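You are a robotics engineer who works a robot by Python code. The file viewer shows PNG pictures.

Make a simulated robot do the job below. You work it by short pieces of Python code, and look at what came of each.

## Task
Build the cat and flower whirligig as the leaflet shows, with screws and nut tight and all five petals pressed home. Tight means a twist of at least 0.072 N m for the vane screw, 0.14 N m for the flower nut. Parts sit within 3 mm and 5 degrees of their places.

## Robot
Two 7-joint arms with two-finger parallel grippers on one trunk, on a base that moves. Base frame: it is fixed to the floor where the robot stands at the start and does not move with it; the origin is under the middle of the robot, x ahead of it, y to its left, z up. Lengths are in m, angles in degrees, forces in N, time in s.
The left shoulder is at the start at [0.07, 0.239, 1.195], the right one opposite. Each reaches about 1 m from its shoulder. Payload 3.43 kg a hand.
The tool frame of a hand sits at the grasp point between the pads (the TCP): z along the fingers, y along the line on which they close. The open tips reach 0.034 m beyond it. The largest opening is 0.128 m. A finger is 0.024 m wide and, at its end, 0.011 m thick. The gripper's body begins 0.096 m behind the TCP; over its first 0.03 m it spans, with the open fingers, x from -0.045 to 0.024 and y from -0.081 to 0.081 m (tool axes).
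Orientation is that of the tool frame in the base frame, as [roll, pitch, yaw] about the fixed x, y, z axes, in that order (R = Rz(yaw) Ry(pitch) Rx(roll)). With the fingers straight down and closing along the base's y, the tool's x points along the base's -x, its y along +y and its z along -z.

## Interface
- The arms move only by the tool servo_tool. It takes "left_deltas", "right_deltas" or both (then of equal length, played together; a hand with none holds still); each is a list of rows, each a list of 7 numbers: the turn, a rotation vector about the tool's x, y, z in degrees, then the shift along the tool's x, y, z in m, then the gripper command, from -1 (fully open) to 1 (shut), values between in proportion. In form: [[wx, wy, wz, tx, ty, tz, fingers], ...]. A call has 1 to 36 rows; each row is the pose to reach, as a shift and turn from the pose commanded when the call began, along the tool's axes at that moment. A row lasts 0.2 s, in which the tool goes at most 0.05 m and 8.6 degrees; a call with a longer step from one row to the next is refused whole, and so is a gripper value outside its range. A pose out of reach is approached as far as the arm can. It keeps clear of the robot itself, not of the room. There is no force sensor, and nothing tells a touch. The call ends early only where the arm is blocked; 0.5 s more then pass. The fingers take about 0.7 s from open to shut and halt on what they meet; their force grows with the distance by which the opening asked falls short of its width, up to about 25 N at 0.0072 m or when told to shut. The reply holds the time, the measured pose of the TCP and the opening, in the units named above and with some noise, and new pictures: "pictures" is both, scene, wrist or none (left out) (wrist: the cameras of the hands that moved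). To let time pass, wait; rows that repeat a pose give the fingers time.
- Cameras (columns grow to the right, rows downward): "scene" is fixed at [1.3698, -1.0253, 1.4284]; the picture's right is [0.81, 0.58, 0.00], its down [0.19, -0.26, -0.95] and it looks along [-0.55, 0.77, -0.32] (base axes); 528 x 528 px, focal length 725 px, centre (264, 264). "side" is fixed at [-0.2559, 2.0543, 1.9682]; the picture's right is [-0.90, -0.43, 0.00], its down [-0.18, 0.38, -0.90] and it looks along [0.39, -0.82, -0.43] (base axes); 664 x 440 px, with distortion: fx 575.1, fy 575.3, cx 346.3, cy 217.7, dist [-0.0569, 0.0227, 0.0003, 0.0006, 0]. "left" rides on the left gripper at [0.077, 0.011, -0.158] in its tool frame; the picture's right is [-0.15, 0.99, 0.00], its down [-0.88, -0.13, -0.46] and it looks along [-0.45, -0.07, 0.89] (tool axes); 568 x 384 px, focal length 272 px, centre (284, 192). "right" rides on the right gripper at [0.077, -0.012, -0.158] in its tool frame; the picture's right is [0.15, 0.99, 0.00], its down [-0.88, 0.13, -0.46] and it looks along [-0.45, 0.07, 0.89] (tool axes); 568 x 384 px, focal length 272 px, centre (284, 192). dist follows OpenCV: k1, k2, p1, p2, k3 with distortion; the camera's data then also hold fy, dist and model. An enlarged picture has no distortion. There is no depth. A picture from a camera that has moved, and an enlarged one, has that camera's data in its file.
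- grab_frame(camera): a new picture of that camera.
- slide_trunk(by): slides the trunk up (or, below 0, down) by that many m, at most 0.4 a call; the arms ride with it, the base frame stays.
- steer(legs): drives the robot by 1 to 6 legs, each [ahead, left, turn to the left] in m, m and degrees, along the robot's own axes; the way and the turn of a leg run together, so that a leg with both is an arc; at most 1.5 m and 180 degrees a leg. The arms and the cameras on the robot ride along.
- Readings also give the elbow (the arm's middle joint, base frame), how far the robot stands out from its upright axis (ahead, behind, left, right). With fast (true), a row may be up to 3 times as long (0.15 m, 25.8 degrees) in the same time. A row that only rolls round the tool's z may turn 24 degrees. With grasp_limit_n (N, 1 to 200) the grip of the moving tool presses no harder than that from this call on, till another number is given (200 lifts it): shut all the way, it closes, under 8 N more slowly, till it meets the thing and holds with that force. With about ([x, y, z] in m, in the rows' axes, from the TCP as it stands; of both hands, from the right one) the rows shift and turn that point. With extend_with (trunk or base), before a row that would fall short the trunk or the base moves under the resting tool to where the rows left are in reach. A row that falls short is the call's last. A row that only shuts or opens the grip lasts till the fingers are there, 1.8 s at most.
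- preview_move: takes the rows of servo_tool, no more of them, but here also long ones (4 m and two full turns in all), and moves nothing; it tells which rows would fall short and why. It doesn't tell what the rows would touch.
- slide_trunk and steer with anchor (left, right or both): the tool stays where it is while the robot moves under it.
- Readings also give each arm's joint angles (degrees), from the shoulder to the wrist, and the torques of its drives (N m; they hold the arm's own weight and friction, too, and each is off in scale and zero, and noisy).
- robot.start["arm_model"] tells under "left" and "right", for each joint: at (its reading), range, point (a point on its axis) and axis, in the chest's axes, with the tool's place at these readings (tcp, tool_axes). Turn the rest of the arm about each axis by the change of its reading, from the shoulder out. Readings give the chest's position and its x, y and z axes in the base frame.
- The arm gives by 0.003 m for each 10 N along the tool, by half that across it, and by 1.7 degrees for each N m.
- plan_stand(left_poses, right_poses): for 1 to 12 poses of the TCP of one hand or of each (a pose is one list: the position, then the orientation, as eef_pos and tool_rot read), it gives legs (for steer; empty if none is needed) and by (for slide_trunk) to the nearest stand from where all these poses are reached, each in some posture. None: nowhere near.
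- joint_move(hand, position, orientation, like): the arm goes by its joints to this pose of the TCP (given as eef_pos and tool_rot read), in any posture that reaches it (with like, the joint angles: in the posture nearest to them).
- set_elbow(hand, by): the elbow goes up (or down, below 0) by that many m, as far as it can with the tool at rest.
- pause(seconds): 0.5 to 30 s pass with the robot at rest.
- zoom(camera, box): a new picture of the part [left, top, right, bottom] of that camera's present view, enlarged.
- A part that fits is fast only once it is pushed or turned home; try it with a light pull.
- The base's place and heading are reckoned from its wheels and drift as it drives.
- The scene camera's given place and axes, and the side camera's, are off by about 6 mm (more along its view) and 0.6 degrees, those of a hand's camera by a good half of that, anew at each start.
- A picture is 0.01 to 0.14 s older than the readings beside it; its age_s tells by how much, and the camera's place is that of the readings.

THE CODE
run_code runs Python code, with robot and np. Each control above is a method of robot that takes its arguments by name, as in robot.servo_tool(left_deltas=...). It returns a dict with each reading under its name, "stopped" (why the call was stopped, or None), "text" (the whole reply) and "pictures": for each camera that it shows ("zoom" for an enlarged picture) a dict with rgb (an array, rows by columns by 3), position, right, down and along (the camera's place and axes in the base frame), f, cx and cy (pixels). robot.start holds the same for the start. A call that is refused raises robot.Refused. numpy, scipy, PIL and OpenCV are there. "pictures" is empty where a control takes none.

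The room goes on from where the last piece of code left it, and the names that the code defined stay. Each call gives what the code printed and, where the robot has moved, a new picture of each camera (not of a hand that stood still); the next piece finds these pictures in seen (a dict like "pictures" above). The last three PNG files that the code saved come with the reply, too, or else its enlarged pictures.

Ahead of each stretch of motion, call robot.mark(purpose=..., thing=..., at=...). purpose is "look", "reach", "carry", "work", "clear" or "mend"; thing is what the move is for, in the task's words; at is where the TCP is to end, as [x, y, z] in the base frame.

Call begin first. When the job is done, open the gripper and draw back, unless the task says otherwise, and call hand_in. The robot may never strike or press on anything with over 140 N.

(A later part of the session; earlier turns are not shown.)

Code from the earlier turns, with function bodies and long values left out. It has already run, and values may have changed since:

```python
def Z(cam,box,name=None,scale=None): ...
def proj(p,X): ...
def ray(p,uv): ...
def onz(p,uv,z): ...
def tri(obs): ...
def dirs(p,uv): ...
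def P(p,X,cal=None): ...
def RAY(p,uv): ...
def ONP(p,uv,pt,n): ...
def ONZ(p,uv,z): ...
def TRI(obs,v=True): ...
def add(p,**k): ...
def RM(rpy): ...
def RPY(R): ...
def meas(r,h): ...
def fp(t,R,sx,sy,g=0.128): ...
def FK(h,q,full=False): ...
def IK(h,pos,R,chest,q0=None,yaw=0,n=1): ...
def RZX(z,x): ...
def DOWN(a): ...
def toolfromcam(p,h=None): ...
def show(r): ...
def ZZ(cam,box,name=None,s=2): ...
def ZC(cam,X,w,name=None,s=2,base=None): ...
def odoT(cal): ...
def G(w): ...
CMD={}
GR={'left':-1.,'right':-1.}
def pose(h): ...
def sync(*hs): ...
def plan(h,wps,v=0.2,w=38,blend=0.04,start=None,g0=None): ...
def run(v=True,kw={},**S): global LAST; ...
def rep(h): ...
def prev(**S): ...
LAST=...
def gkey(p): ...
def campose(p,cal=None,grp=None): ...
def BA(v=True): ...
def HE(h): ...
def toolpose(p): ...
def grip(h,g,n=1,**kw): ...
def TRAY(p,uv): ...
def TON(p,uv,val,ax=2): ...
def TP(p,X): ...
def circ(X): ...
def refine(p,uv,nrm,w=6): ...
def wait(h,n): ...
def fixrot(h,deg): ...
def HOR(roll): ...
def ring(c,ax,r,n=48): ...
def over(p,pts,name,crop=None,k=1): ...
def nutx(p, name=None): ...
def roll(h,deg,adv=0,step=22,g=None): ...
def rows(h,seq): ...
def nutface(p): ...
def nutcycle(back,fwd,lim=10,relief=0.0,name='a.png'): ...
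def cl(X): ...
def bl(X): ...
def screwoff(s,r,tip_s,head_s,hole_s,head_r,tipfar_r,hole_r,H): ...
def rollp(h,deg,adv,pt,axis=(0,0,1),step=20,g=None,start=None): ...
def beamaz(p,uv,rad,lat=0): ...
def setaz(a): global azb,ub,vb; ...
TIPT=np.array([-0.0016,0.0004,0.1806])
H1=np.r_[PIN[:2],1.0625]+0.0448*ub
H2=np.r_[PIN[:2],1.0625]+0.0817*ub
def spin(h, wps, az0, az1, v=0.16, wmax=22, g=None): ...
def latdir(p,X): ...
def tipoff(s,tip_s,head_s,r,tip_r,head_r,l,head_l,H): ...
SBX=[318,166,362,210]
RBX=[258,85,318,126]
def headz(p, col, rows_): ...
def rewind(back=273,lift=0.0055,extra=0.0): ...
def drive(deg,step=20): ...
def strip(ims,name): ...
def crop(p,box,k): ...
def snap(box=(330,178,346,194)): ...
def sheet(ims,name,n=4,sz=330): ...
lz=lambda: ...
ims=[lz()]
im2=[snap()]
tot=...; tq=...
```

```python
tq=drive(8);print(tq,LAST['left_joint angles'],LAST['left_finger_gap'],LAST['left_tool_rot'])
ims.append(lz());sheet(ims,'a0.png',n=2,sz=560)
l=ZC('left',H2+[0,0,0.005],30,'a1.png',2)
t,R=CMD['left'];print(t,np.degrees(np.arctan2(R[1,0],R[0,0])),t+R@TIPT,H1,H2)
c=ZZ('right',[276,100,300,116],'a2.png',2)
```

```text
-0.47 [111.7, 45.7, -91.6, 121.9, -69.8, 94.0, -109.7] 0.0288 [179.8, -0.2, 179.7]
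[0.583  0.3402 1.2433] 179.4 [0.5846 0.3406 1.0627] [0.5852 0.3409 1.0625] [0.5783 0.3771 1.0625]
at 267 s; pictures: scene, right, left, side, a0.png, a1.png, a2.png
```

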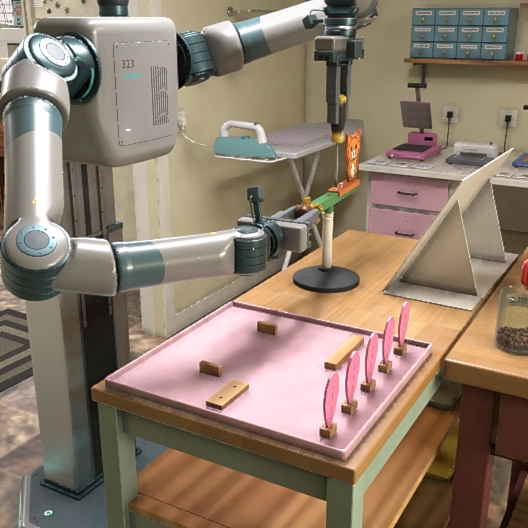

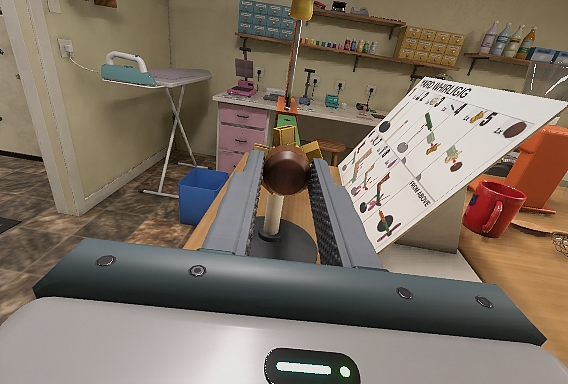

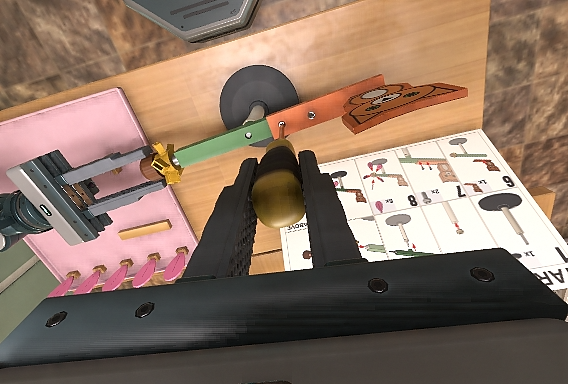

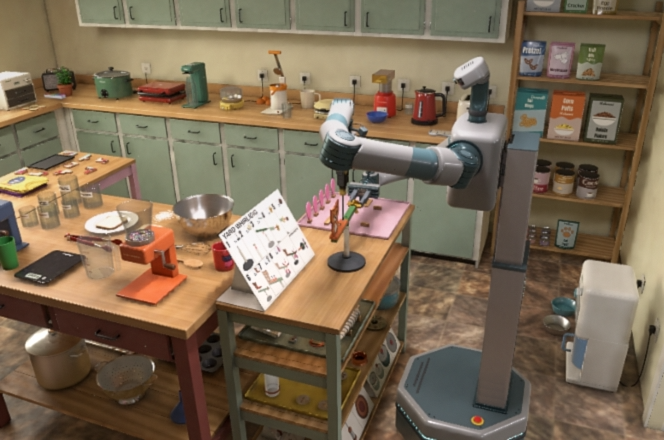

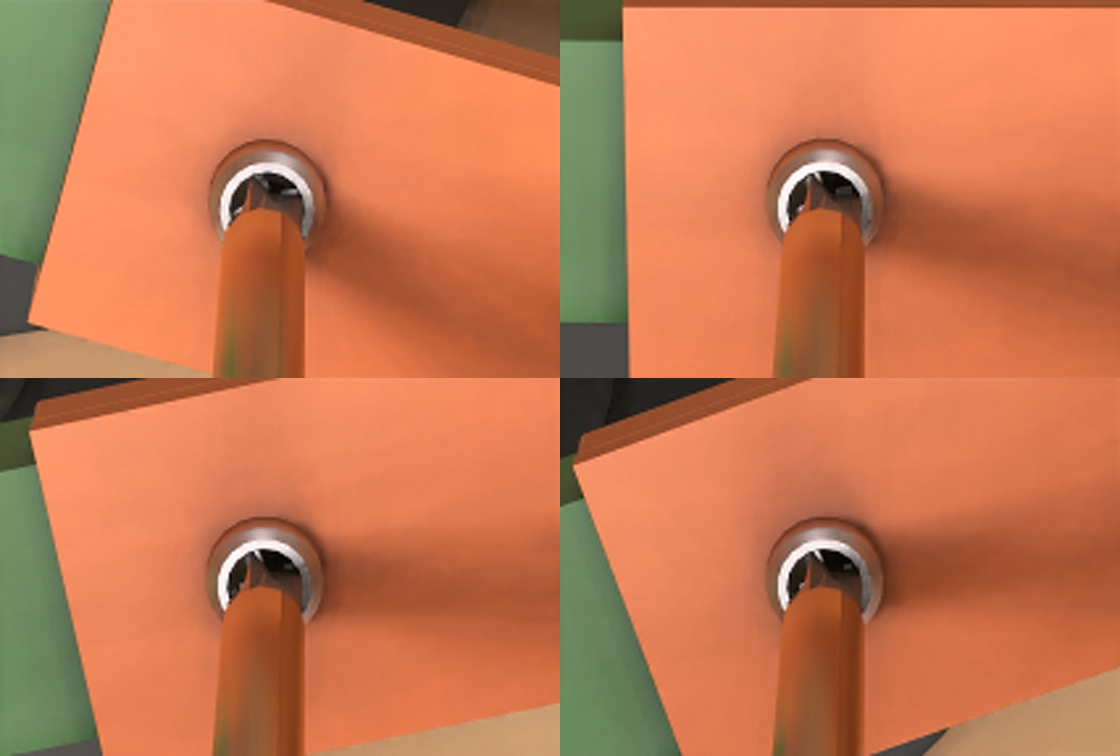

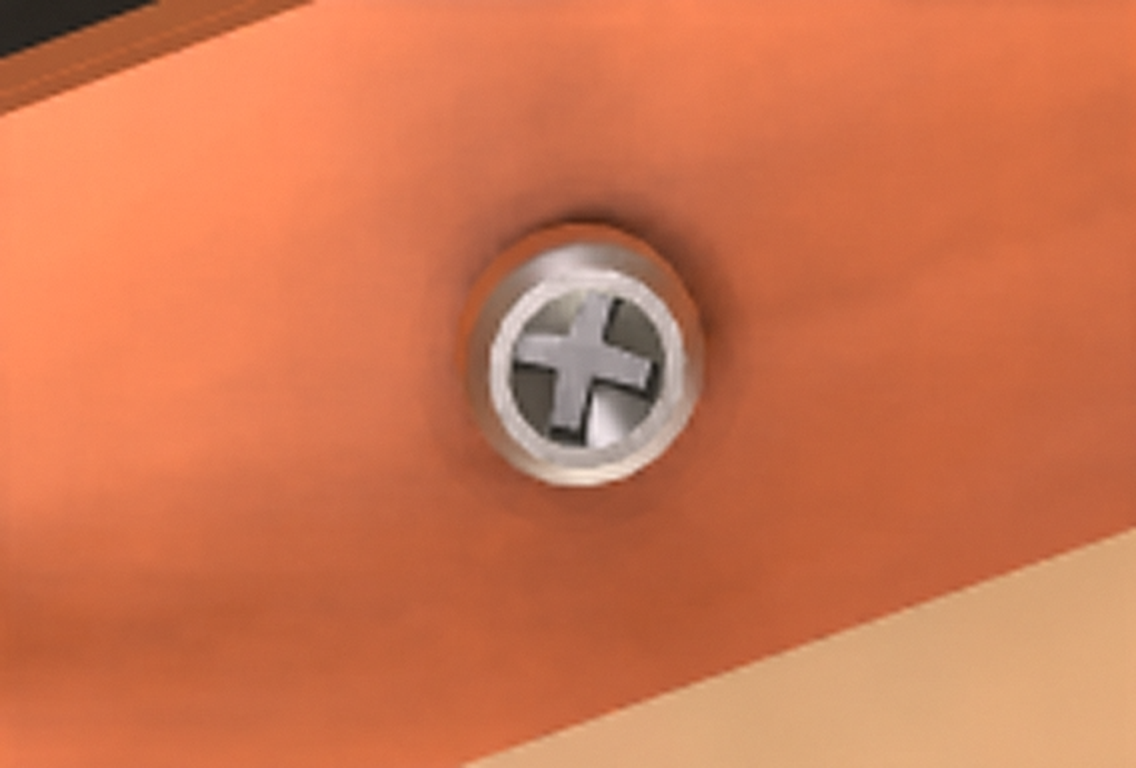

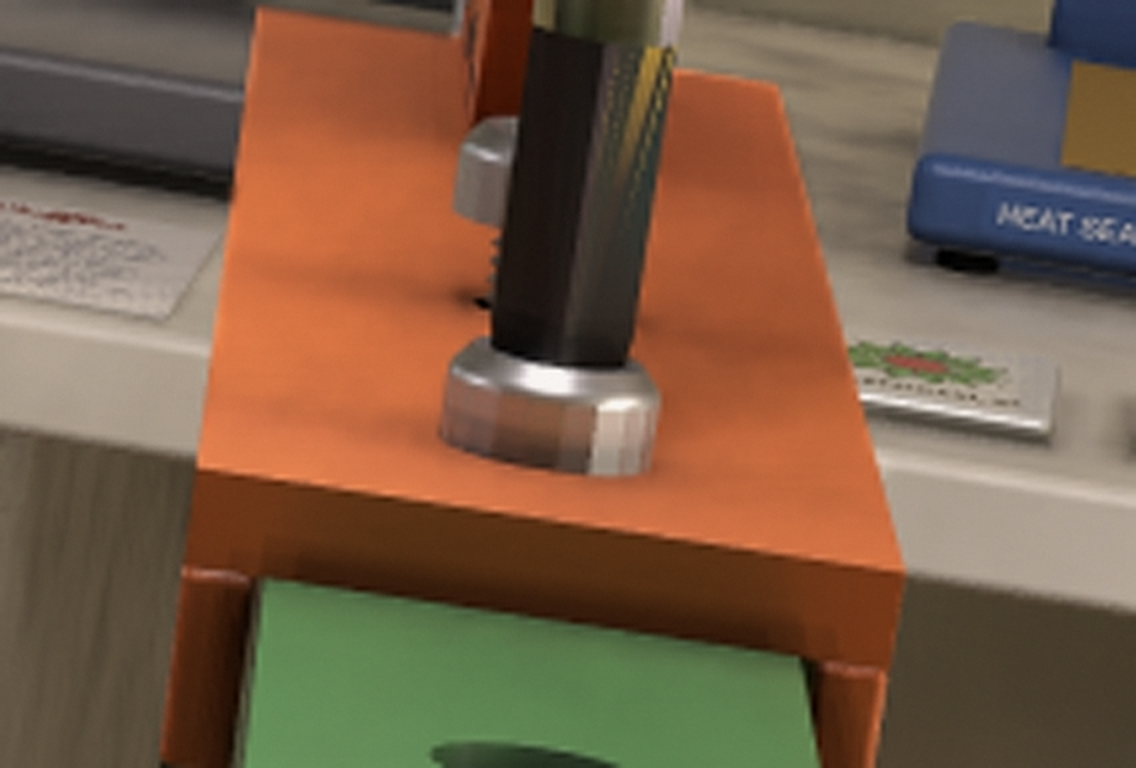

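```python
zt=TIPT[2]-0.005
pts=[TON(l,uv,zt) for uv in [(600,298),(567,428),(516,346),(650,375)]]
d1=pts[0]-pts[1];d2=pts[3]-pts[2]
a1=np.degrees(np.arctan2(d1[1],d1[0]));a2=np.degrees(np.arctan2(d2[1],d2[0]));print(a1,a2)
t,R=CMD['left'];hc=TON(l,(587,368),TIPT[2]-0.0068);print('head in world',t+R@hc)
cross=(a1+a2-90)/2
azt=179.4-(cross+11)+270;print(azt)
```

```text
20.32906608103474 110.23020287871203
head in world [0.5777 0.377  1.0695]
418.1203655201266
at 267 s; pictures: none, as the robot has not moved
```

```python
t,R=CMD['left'];tip0=t+R@TIPT;print(tip0)
tip2=tip0+(H2-H1)+[0,0,0.0144]
az2=421
tt=tip2-DOWN(az2)@TIPT
robot.mark(purpose='reach',thing='vane screw 2',at=[float(x) for x in tt])
g=GR['left']
seq=[(t+[0,0,0.004],R,g),(t+[0,0,0.009],R,g)]
n=12
for i in range(1,n+1):
    f=i/n;az=179.4+(az2-179.4)*f;s=np.clip((f-0.1)/0.8,0,1);s=s*s*(3-2*s)
    tp=tip0+(H2-H1)*s+[0,0,0.0144+0.004*np.sin(np.pi*f)]
    seq.append((tp-DOWN(az)@TIPT,DOWN(az),g))
run(left=seq,kw=dict(fast=True))
s=ZZ('scene',SBX,'a0.png',2);r=ZZ('right',RBX,'a1.png',2);l=ZZ('left',[262,108,302,135],'a2.png',2)
```

```text
[0.5846 0.3406 1.0627]
left t 270.2 pos [0.5775 0.3779 1.2564] err mm [-0.68 -0.55 -1.32] deg [ 0.15  0.01 -0.27] read [ 2.9  0.3 -0.3] gap 0.0288 
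   q [137.5, 45.5, -123.7, 121.7, -61.4, 77.3, 117.9] tau [17.24, -4.82, 8.13, -4.86, -0.22, 0.06, -0.22]
at 270 s; pictures: scene, right, left, side, a0.png, a1.png, a2.png
```

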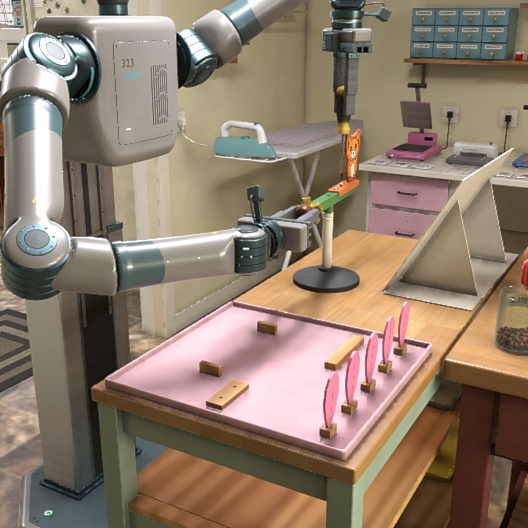

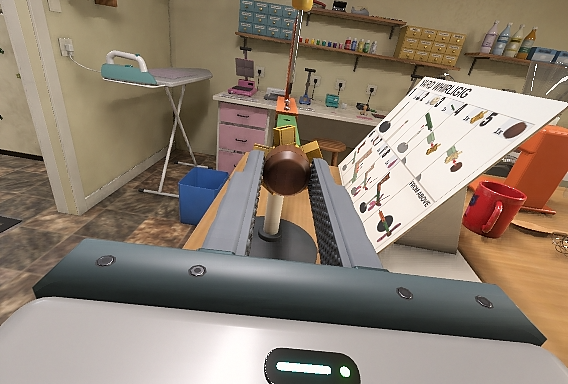

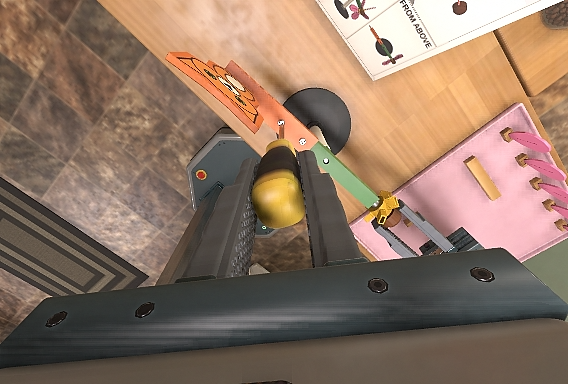

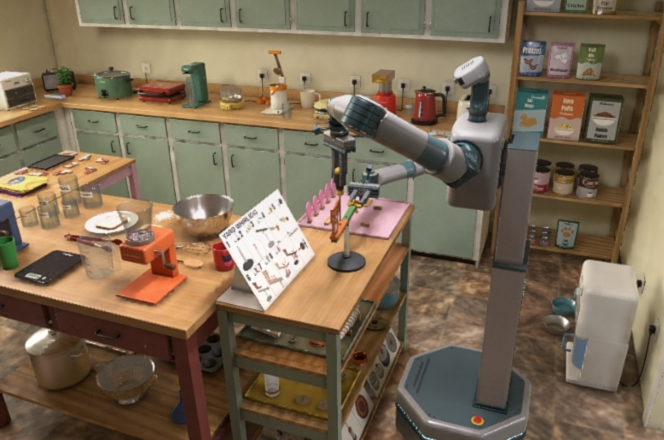

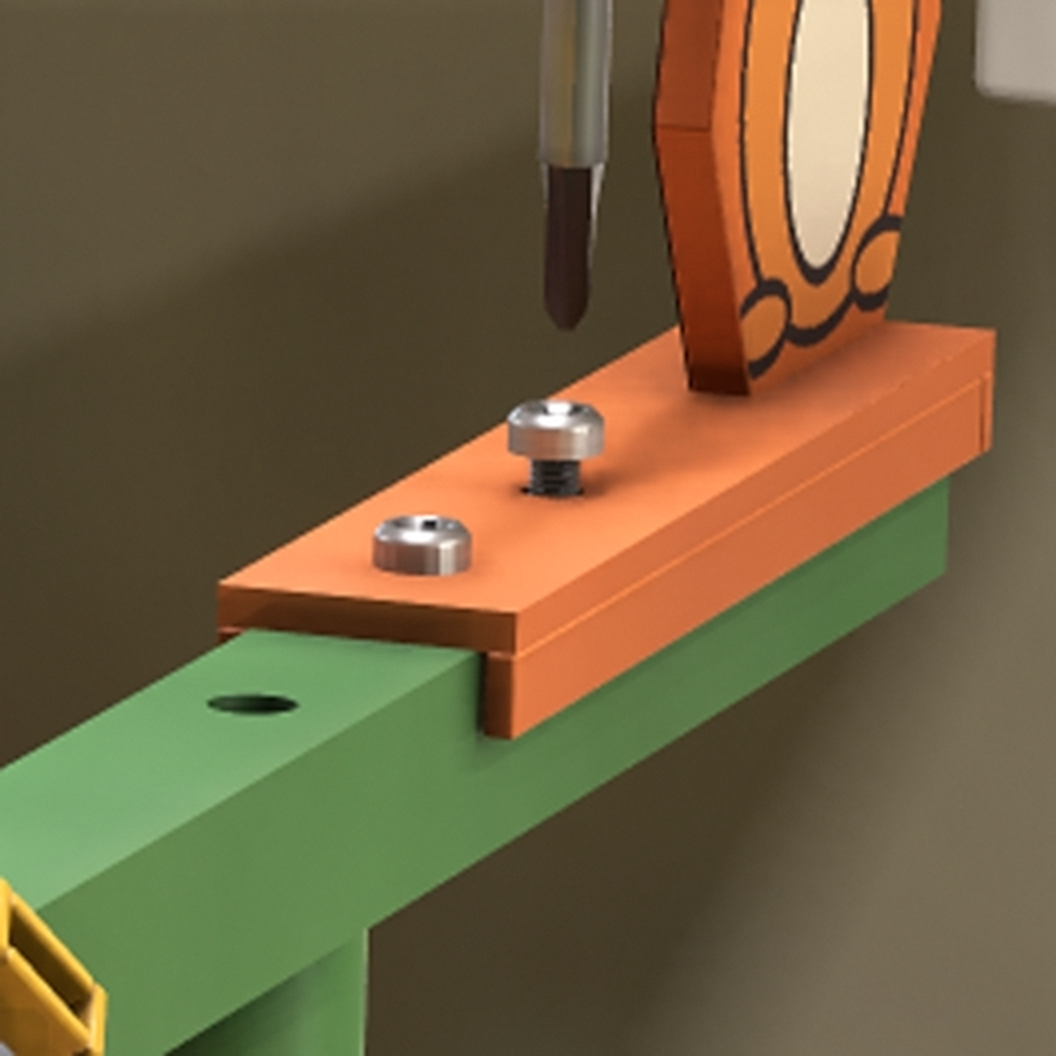

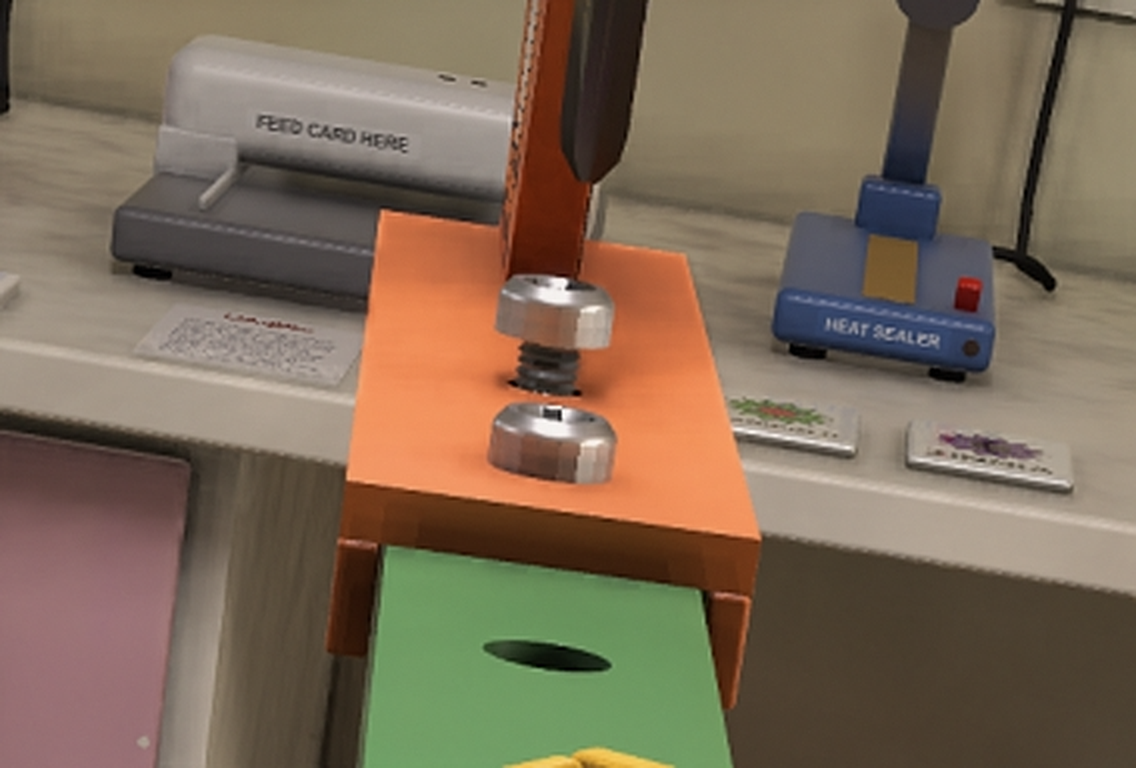

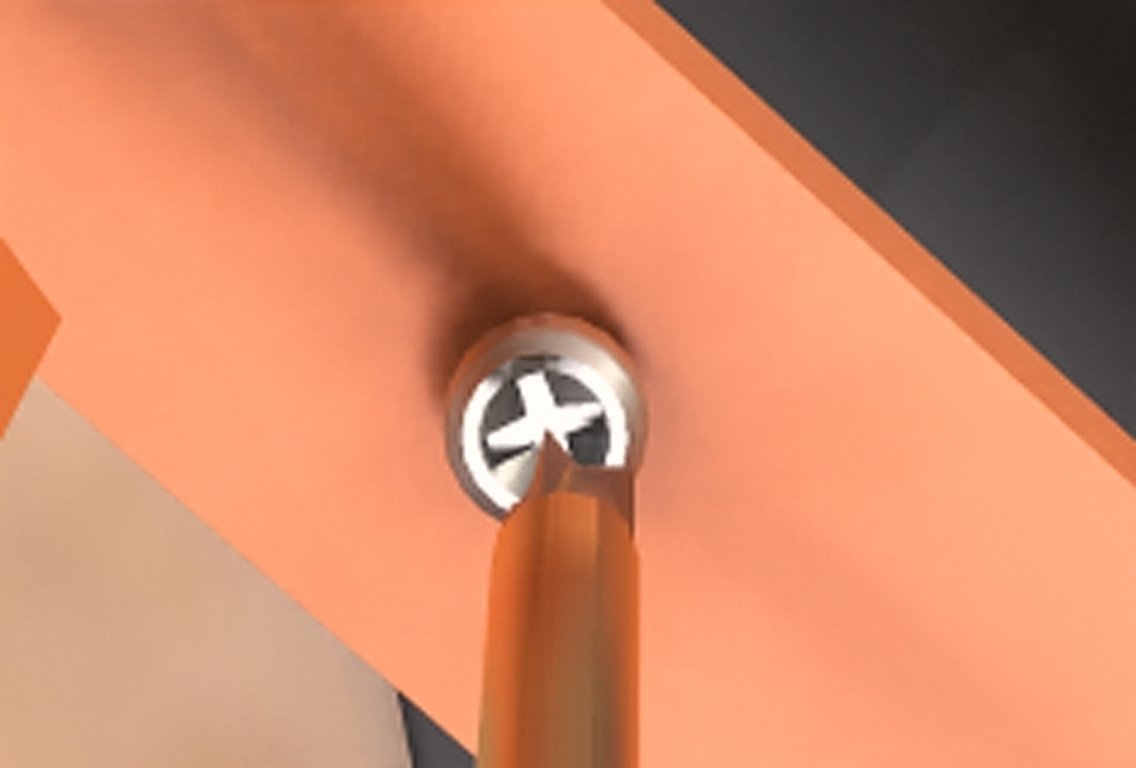

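```python
d=tipoff(s,(566,330),(556.5,408),r,(588,180),(558,285),l,(545,431),H2+[0,0,0.007])
l2=ZZ('left',[270,112,318,150],'a2.png',2)
```

```text
scene lat -0.61 gap 7.43
right lat -1.12 gap 7.94
left cam [-0.76  0.79 -7.69] [np.float64(-0.27), np.float64(-0.62)]
move [-1.04  0.59]
at 270 s; pictures: a2.png
```

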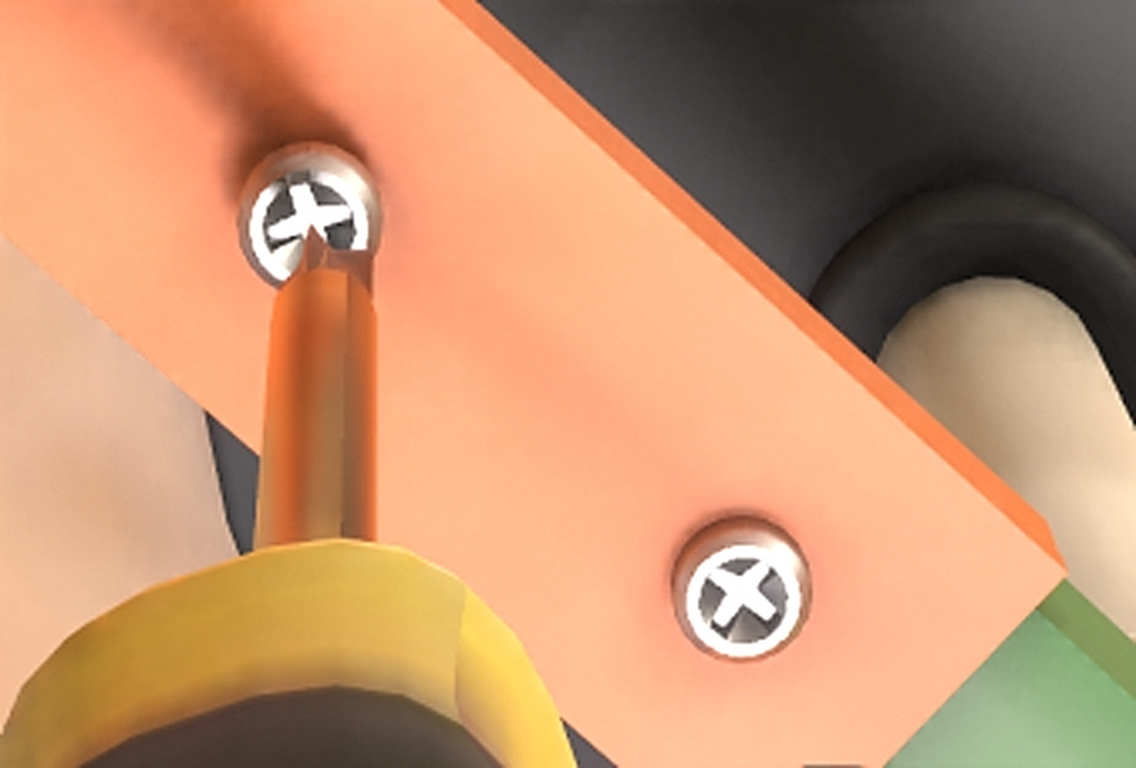

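```python
def ang(p,a,b,z):
    d=TON(p,a,z)-TON(p,b,z);return np.degrees(np.arctan2(d[1],d[0]))
c1=[ang(l2,(715,568),(772,614),0.195),ang(l2,(764,566),(722,620),0.195)]
c2=[ang(l2,(349,211),(270,233),0.191),ang(l,(600,409),(489,441),0.191),ang(l,(528,375),(543,424),0.191)]
print(c1,c2,[(c-241.6+45)%90-45 for c in c1],[(c+45)%90-45 for c in c2])
```

```text
[np.float64(-42.76398603881018), np.float64(44.361261500012084)] [np.float64(82.89476036459662), np.float64(82.37969987344958), np.float64(-8.529275122116088)] [np.float64(-14.363986038810197), np.float64(-17.238738499987903)] [np.float64(-7.105239635403379), np.float64(-7.620300126550418), np.float64(-8.52927512211609)]
at 270 s; pictures: none, as the robot has not moved
```

```python
t,R=CMD['left'];tip=t+R@TIPT;R2=DOWN(417.5);g=GR['left']
lat=np.array([-0.001,0.0006,0])
seq=[(tip+lat*k+[0,0,-dz]-R2@TIPT,R2,g) for k,dz in((1,0.003),(1,0.006),(1,0.0085),(1,0.0103),(1,0.0116))]
robot.mark(purpose='work',thing='vane screw 2',at=[float(x) for x in seq[-1][0]])
run(left=seq)
s=ZZ('scene',SBX,'a0.png',2);r=ZZ('right',[276,96,300,112],'a1.png',2);l=ZZ('left',[268,112,298,132],'a2.png',2)
```

```text
left t 271.4 pos [0.5777 0.3807 1.2465] err mm [0.35 1.67 0.42] deg [0.03 0.02 0.06] read [ 1.5 -1.  -0.9] gap 0.0288 
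   q [136.1, 46.1, -123.5, 122.5, -62.8, 76.8, 115.4] tau [16.14, -5.74, 7.3, -4.16, -0.23, 0.15, -0.26]
at 271 s; pictures: scene, left, side, a0.png, a1.png, a2.png
```

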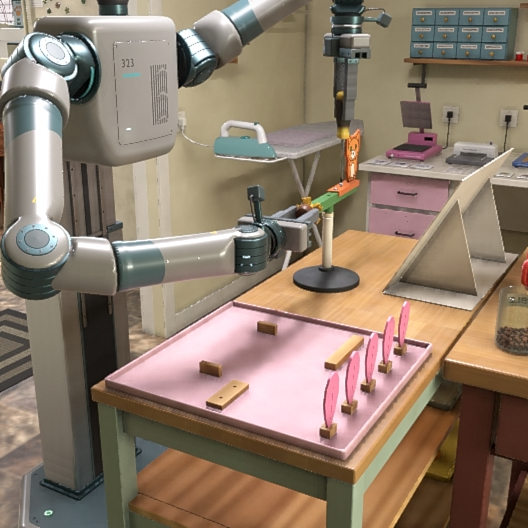

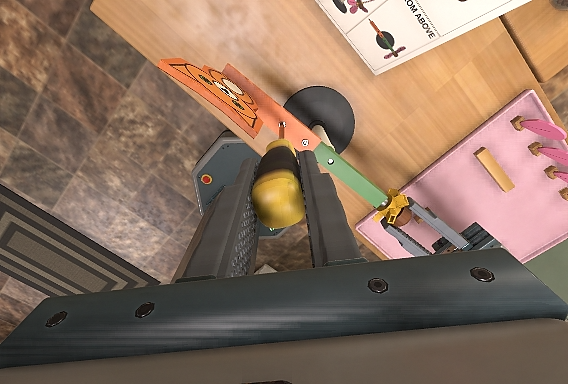

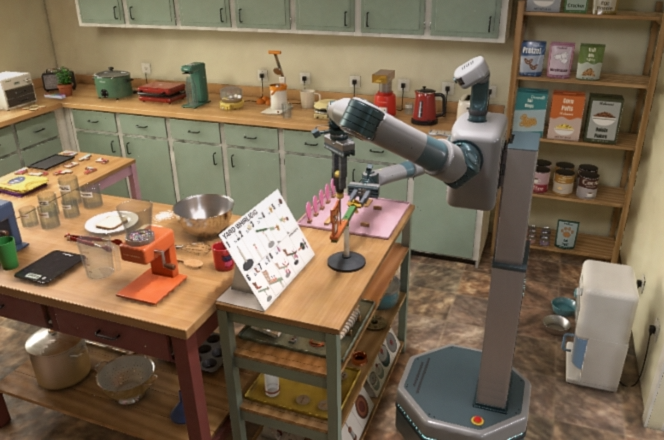

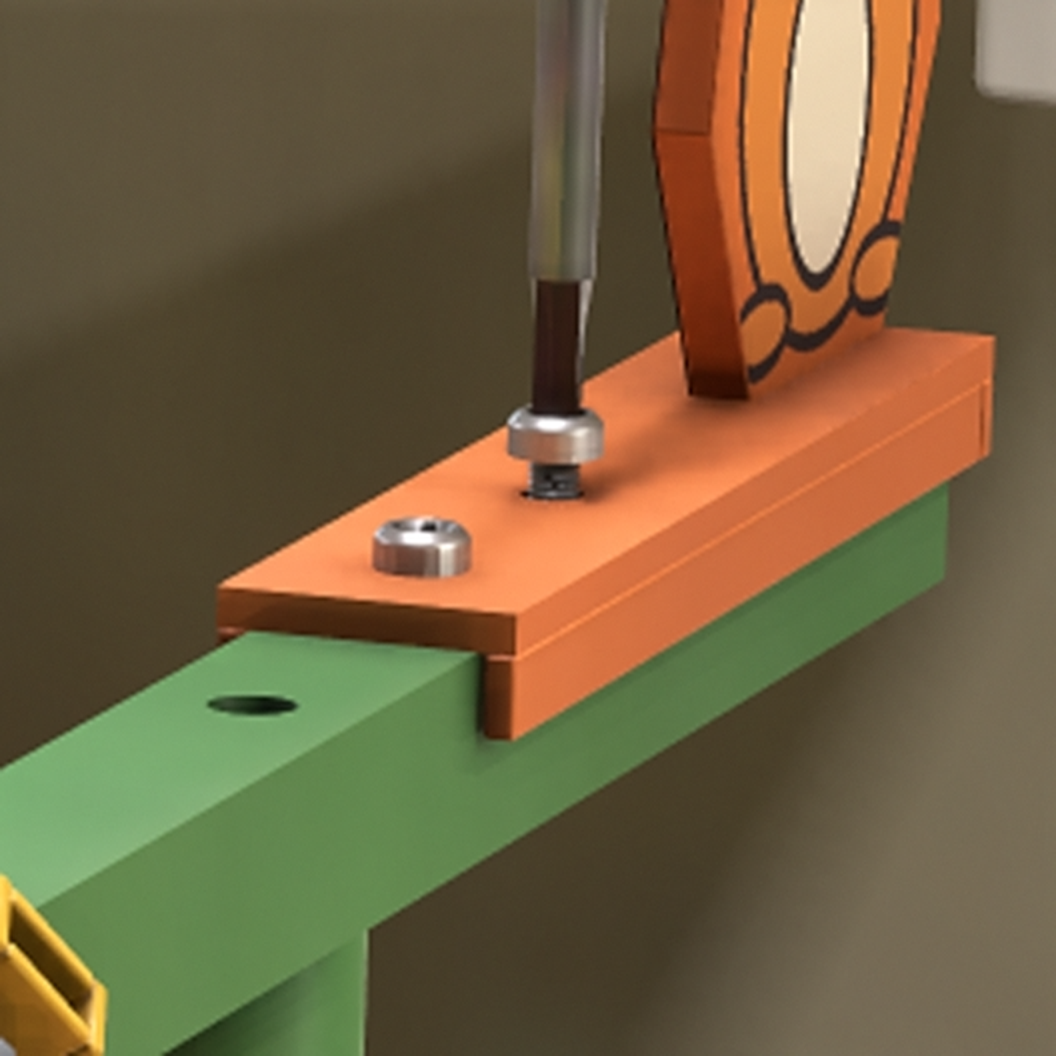

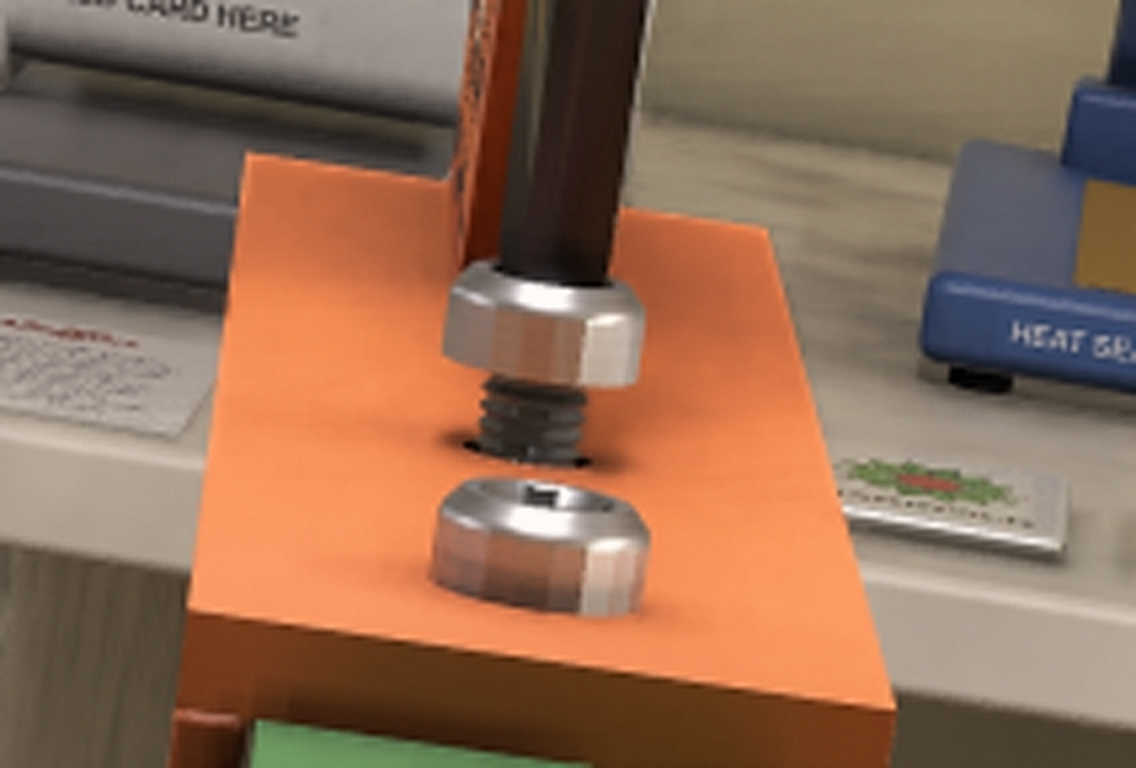

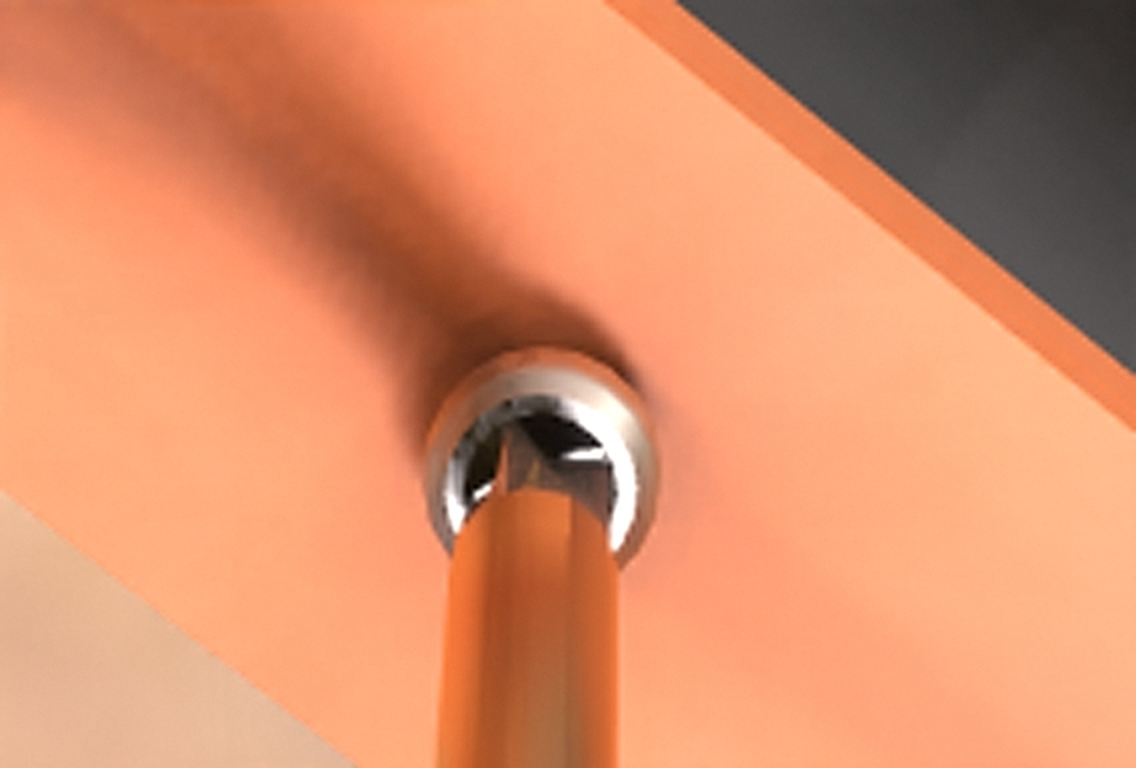

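```python
sn=lambda: snap((334,175,350,191))
ims=[sn()]
for k in range(5):
    if k: rewind();print('rew',LAST['left_joint torques'][6])
    tq=drive(273);ims.append(sn());print('drv',tq,LAST['left_joint angles'][6],LAST['left_eef_pos'],LAST['left_finger_gap'])
    if tq<-0.36 or LAST['stopped']: break
sheet(ims,'a0.png',n=3,sz=440)
b=ZZ('scene',SBX,'a1.png',2);r=ZZ('right',[276,96,300,112],'a2.png',2)
```

```text
drv -0.22 -148.9 [0.5774, 0.3782, 1.2444] 0.0288
rew -0.22
drv -0.27 -149.2 [0.5759, 0.3783, 1.2432] 0.0288
rew -0.2
drv -0.28 -148.7 [0.5751, 0.3782, 1.2421] 0.0288
rew -0.16
drv -0.3 -148.5 [0.5768, 0.3799, 1.2434] 0.0288
rew -0.18
drv -0.25 -148.7 [0.5764, 0.3791, 1.2406] 0.0288
at 305 s; pictures: scene, right, left, side, a0.png, a1.png, a2.png
```

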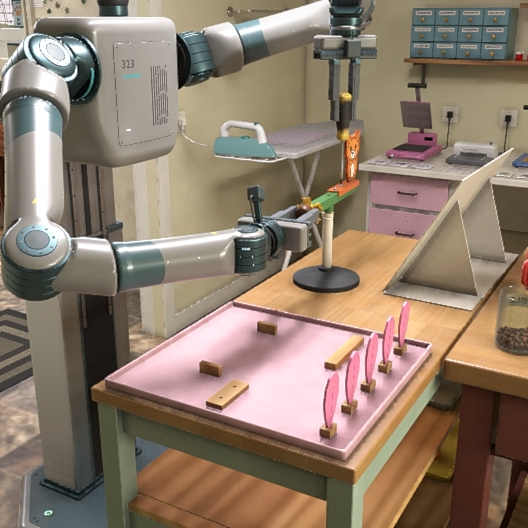

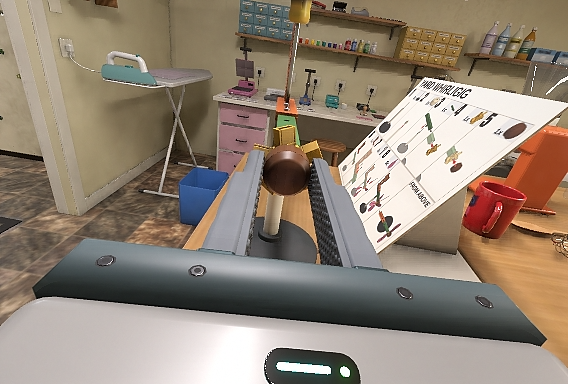

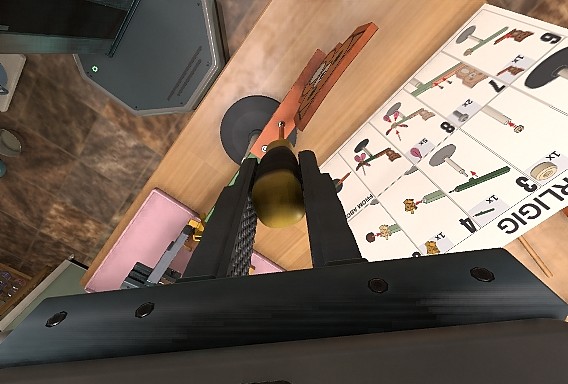

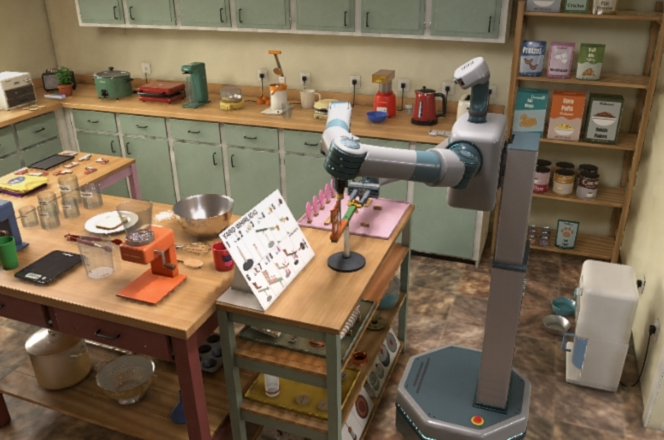

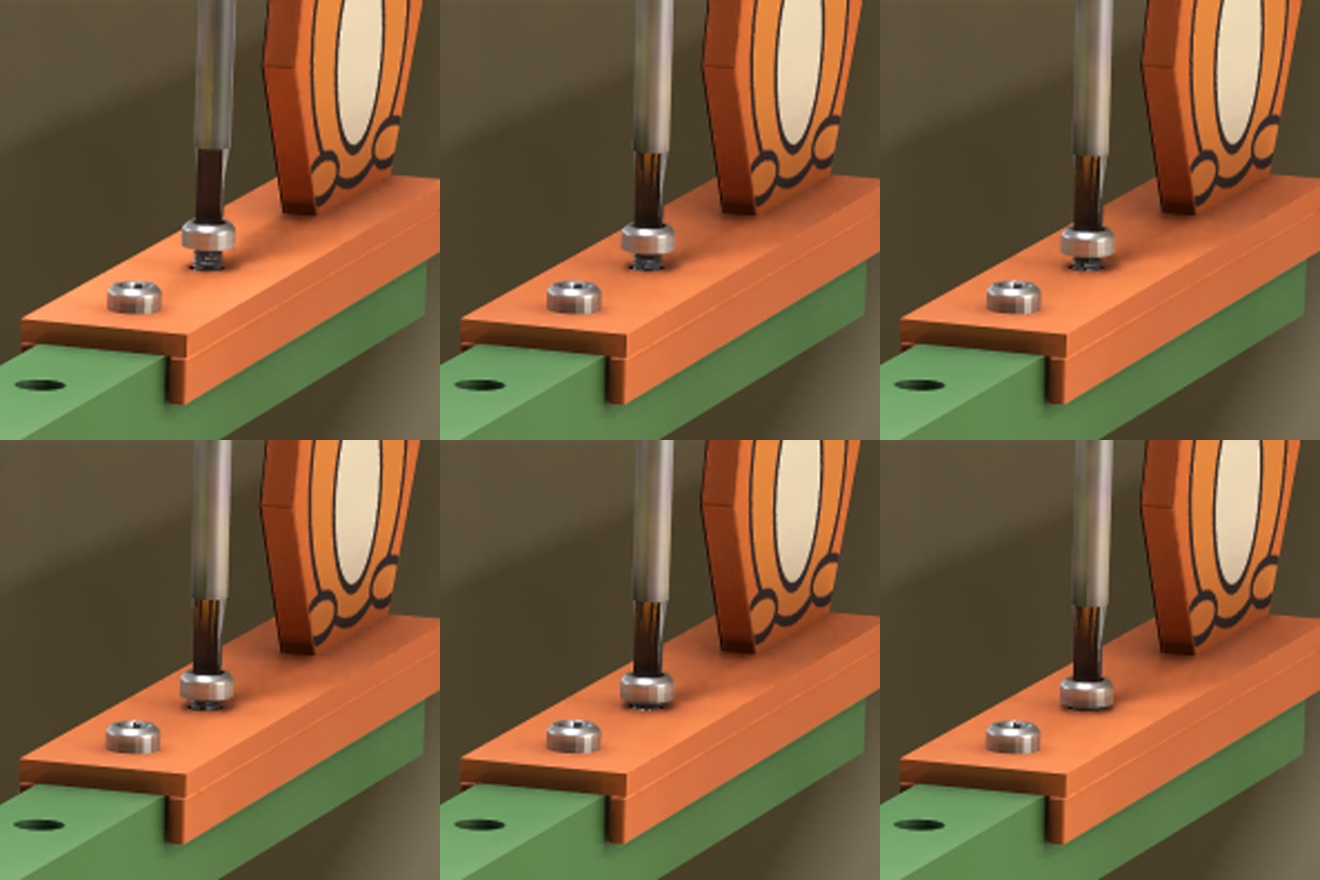

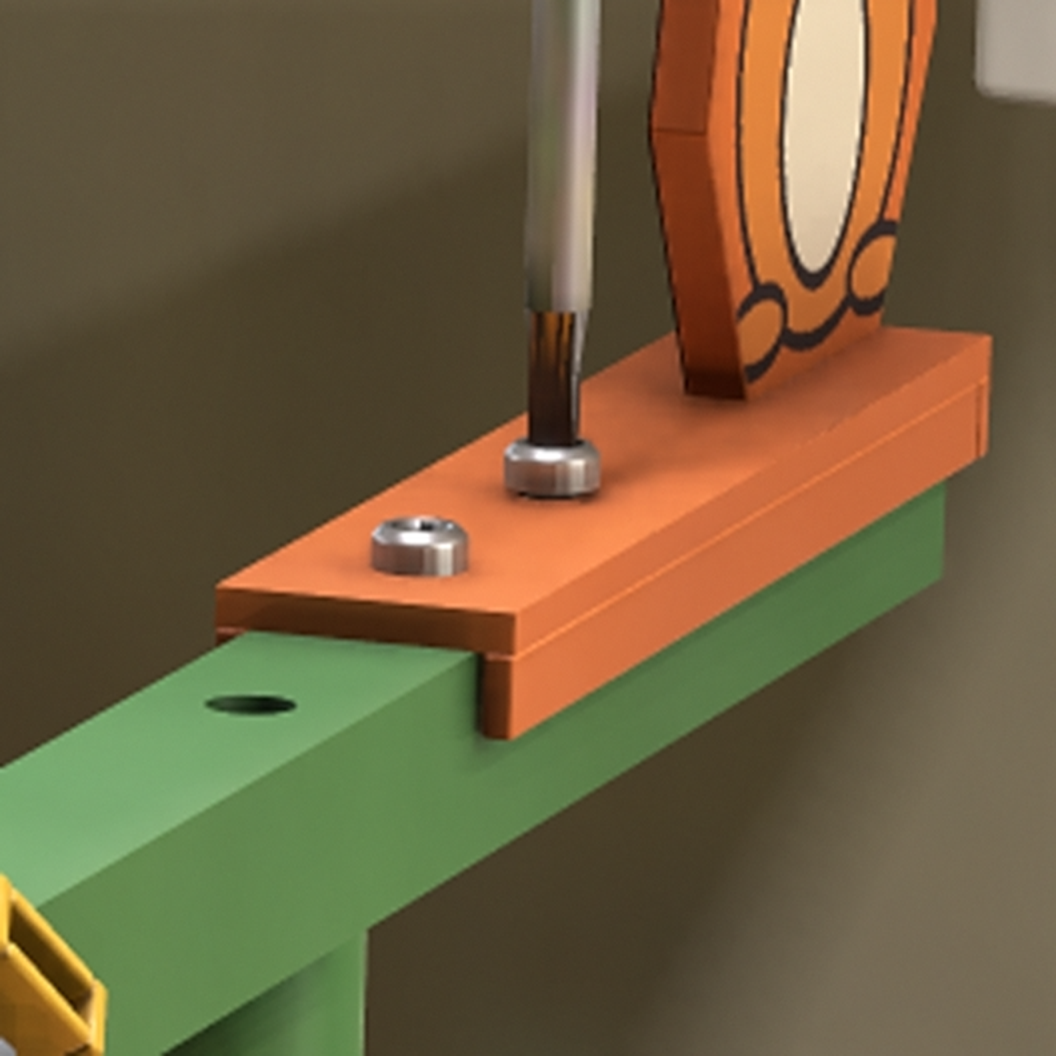

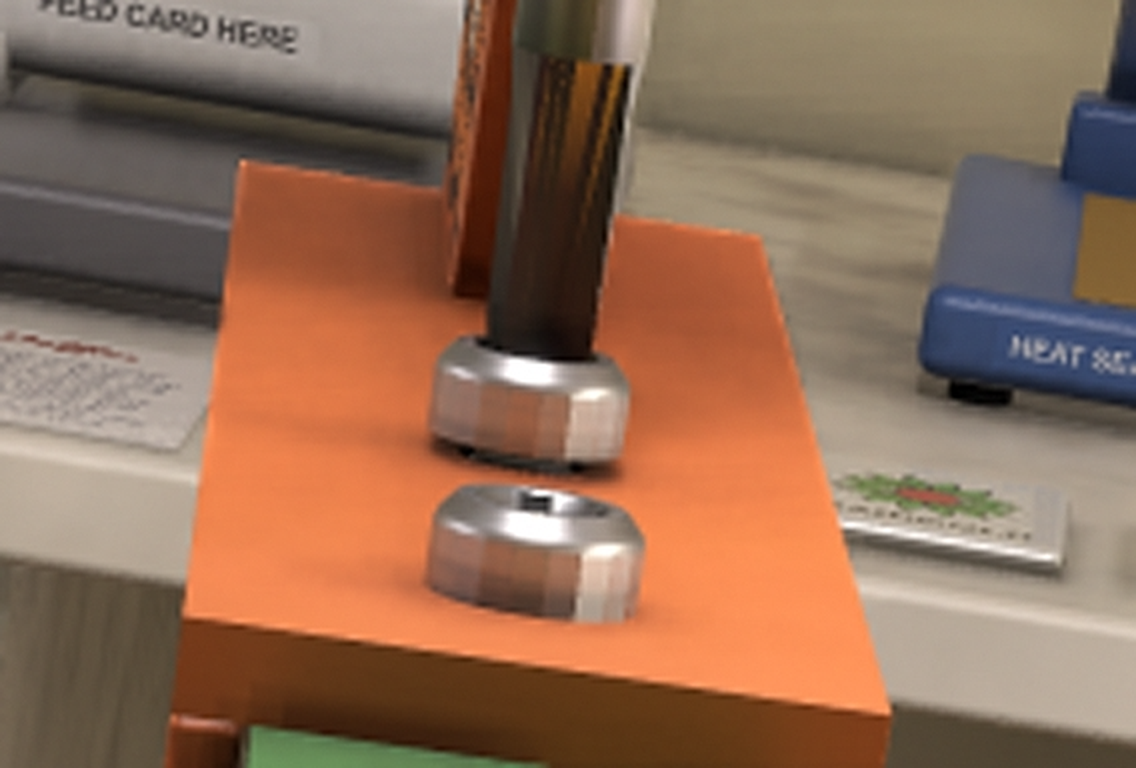

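```python
rz=lambda: robot.zoom(camera='right',box=[280,100,295,110])['pictures']['zoom']['rgb']
rewind();tq=drive(273);print('drv',tq);ims=[rz()]
if tq>-0.36:
    rewind();print('rew',LAST['left_joint torques'][6])
    tq=drive(83);tot=83;print(tot,tq);ims.append(rz())
    while tq>-0.40 and tot<250:
        st=18 if tq>-0.30 else 12
        tq=drive(st);tot+=st;print(tot,tq,LAST['left_joint angles'][6],LAST['left_finger_gap']);ims.append(rz())
sheet(ims,'a0.png',n=3,sz=440)
l=ZZ('left',[268,112,298,132],'a2.png',2)
```

```text
drv -0.29
rew -0.27
83 -0.28
101 -0.27 18.2 0.0288
119 -0.26 0.8 0.0288
137 -0.36 -16.5 0.0288
149 -0.46 -27.9 0.0288
at 321 s; pictures: scene, right, left, side, a0.png, a2.png
```

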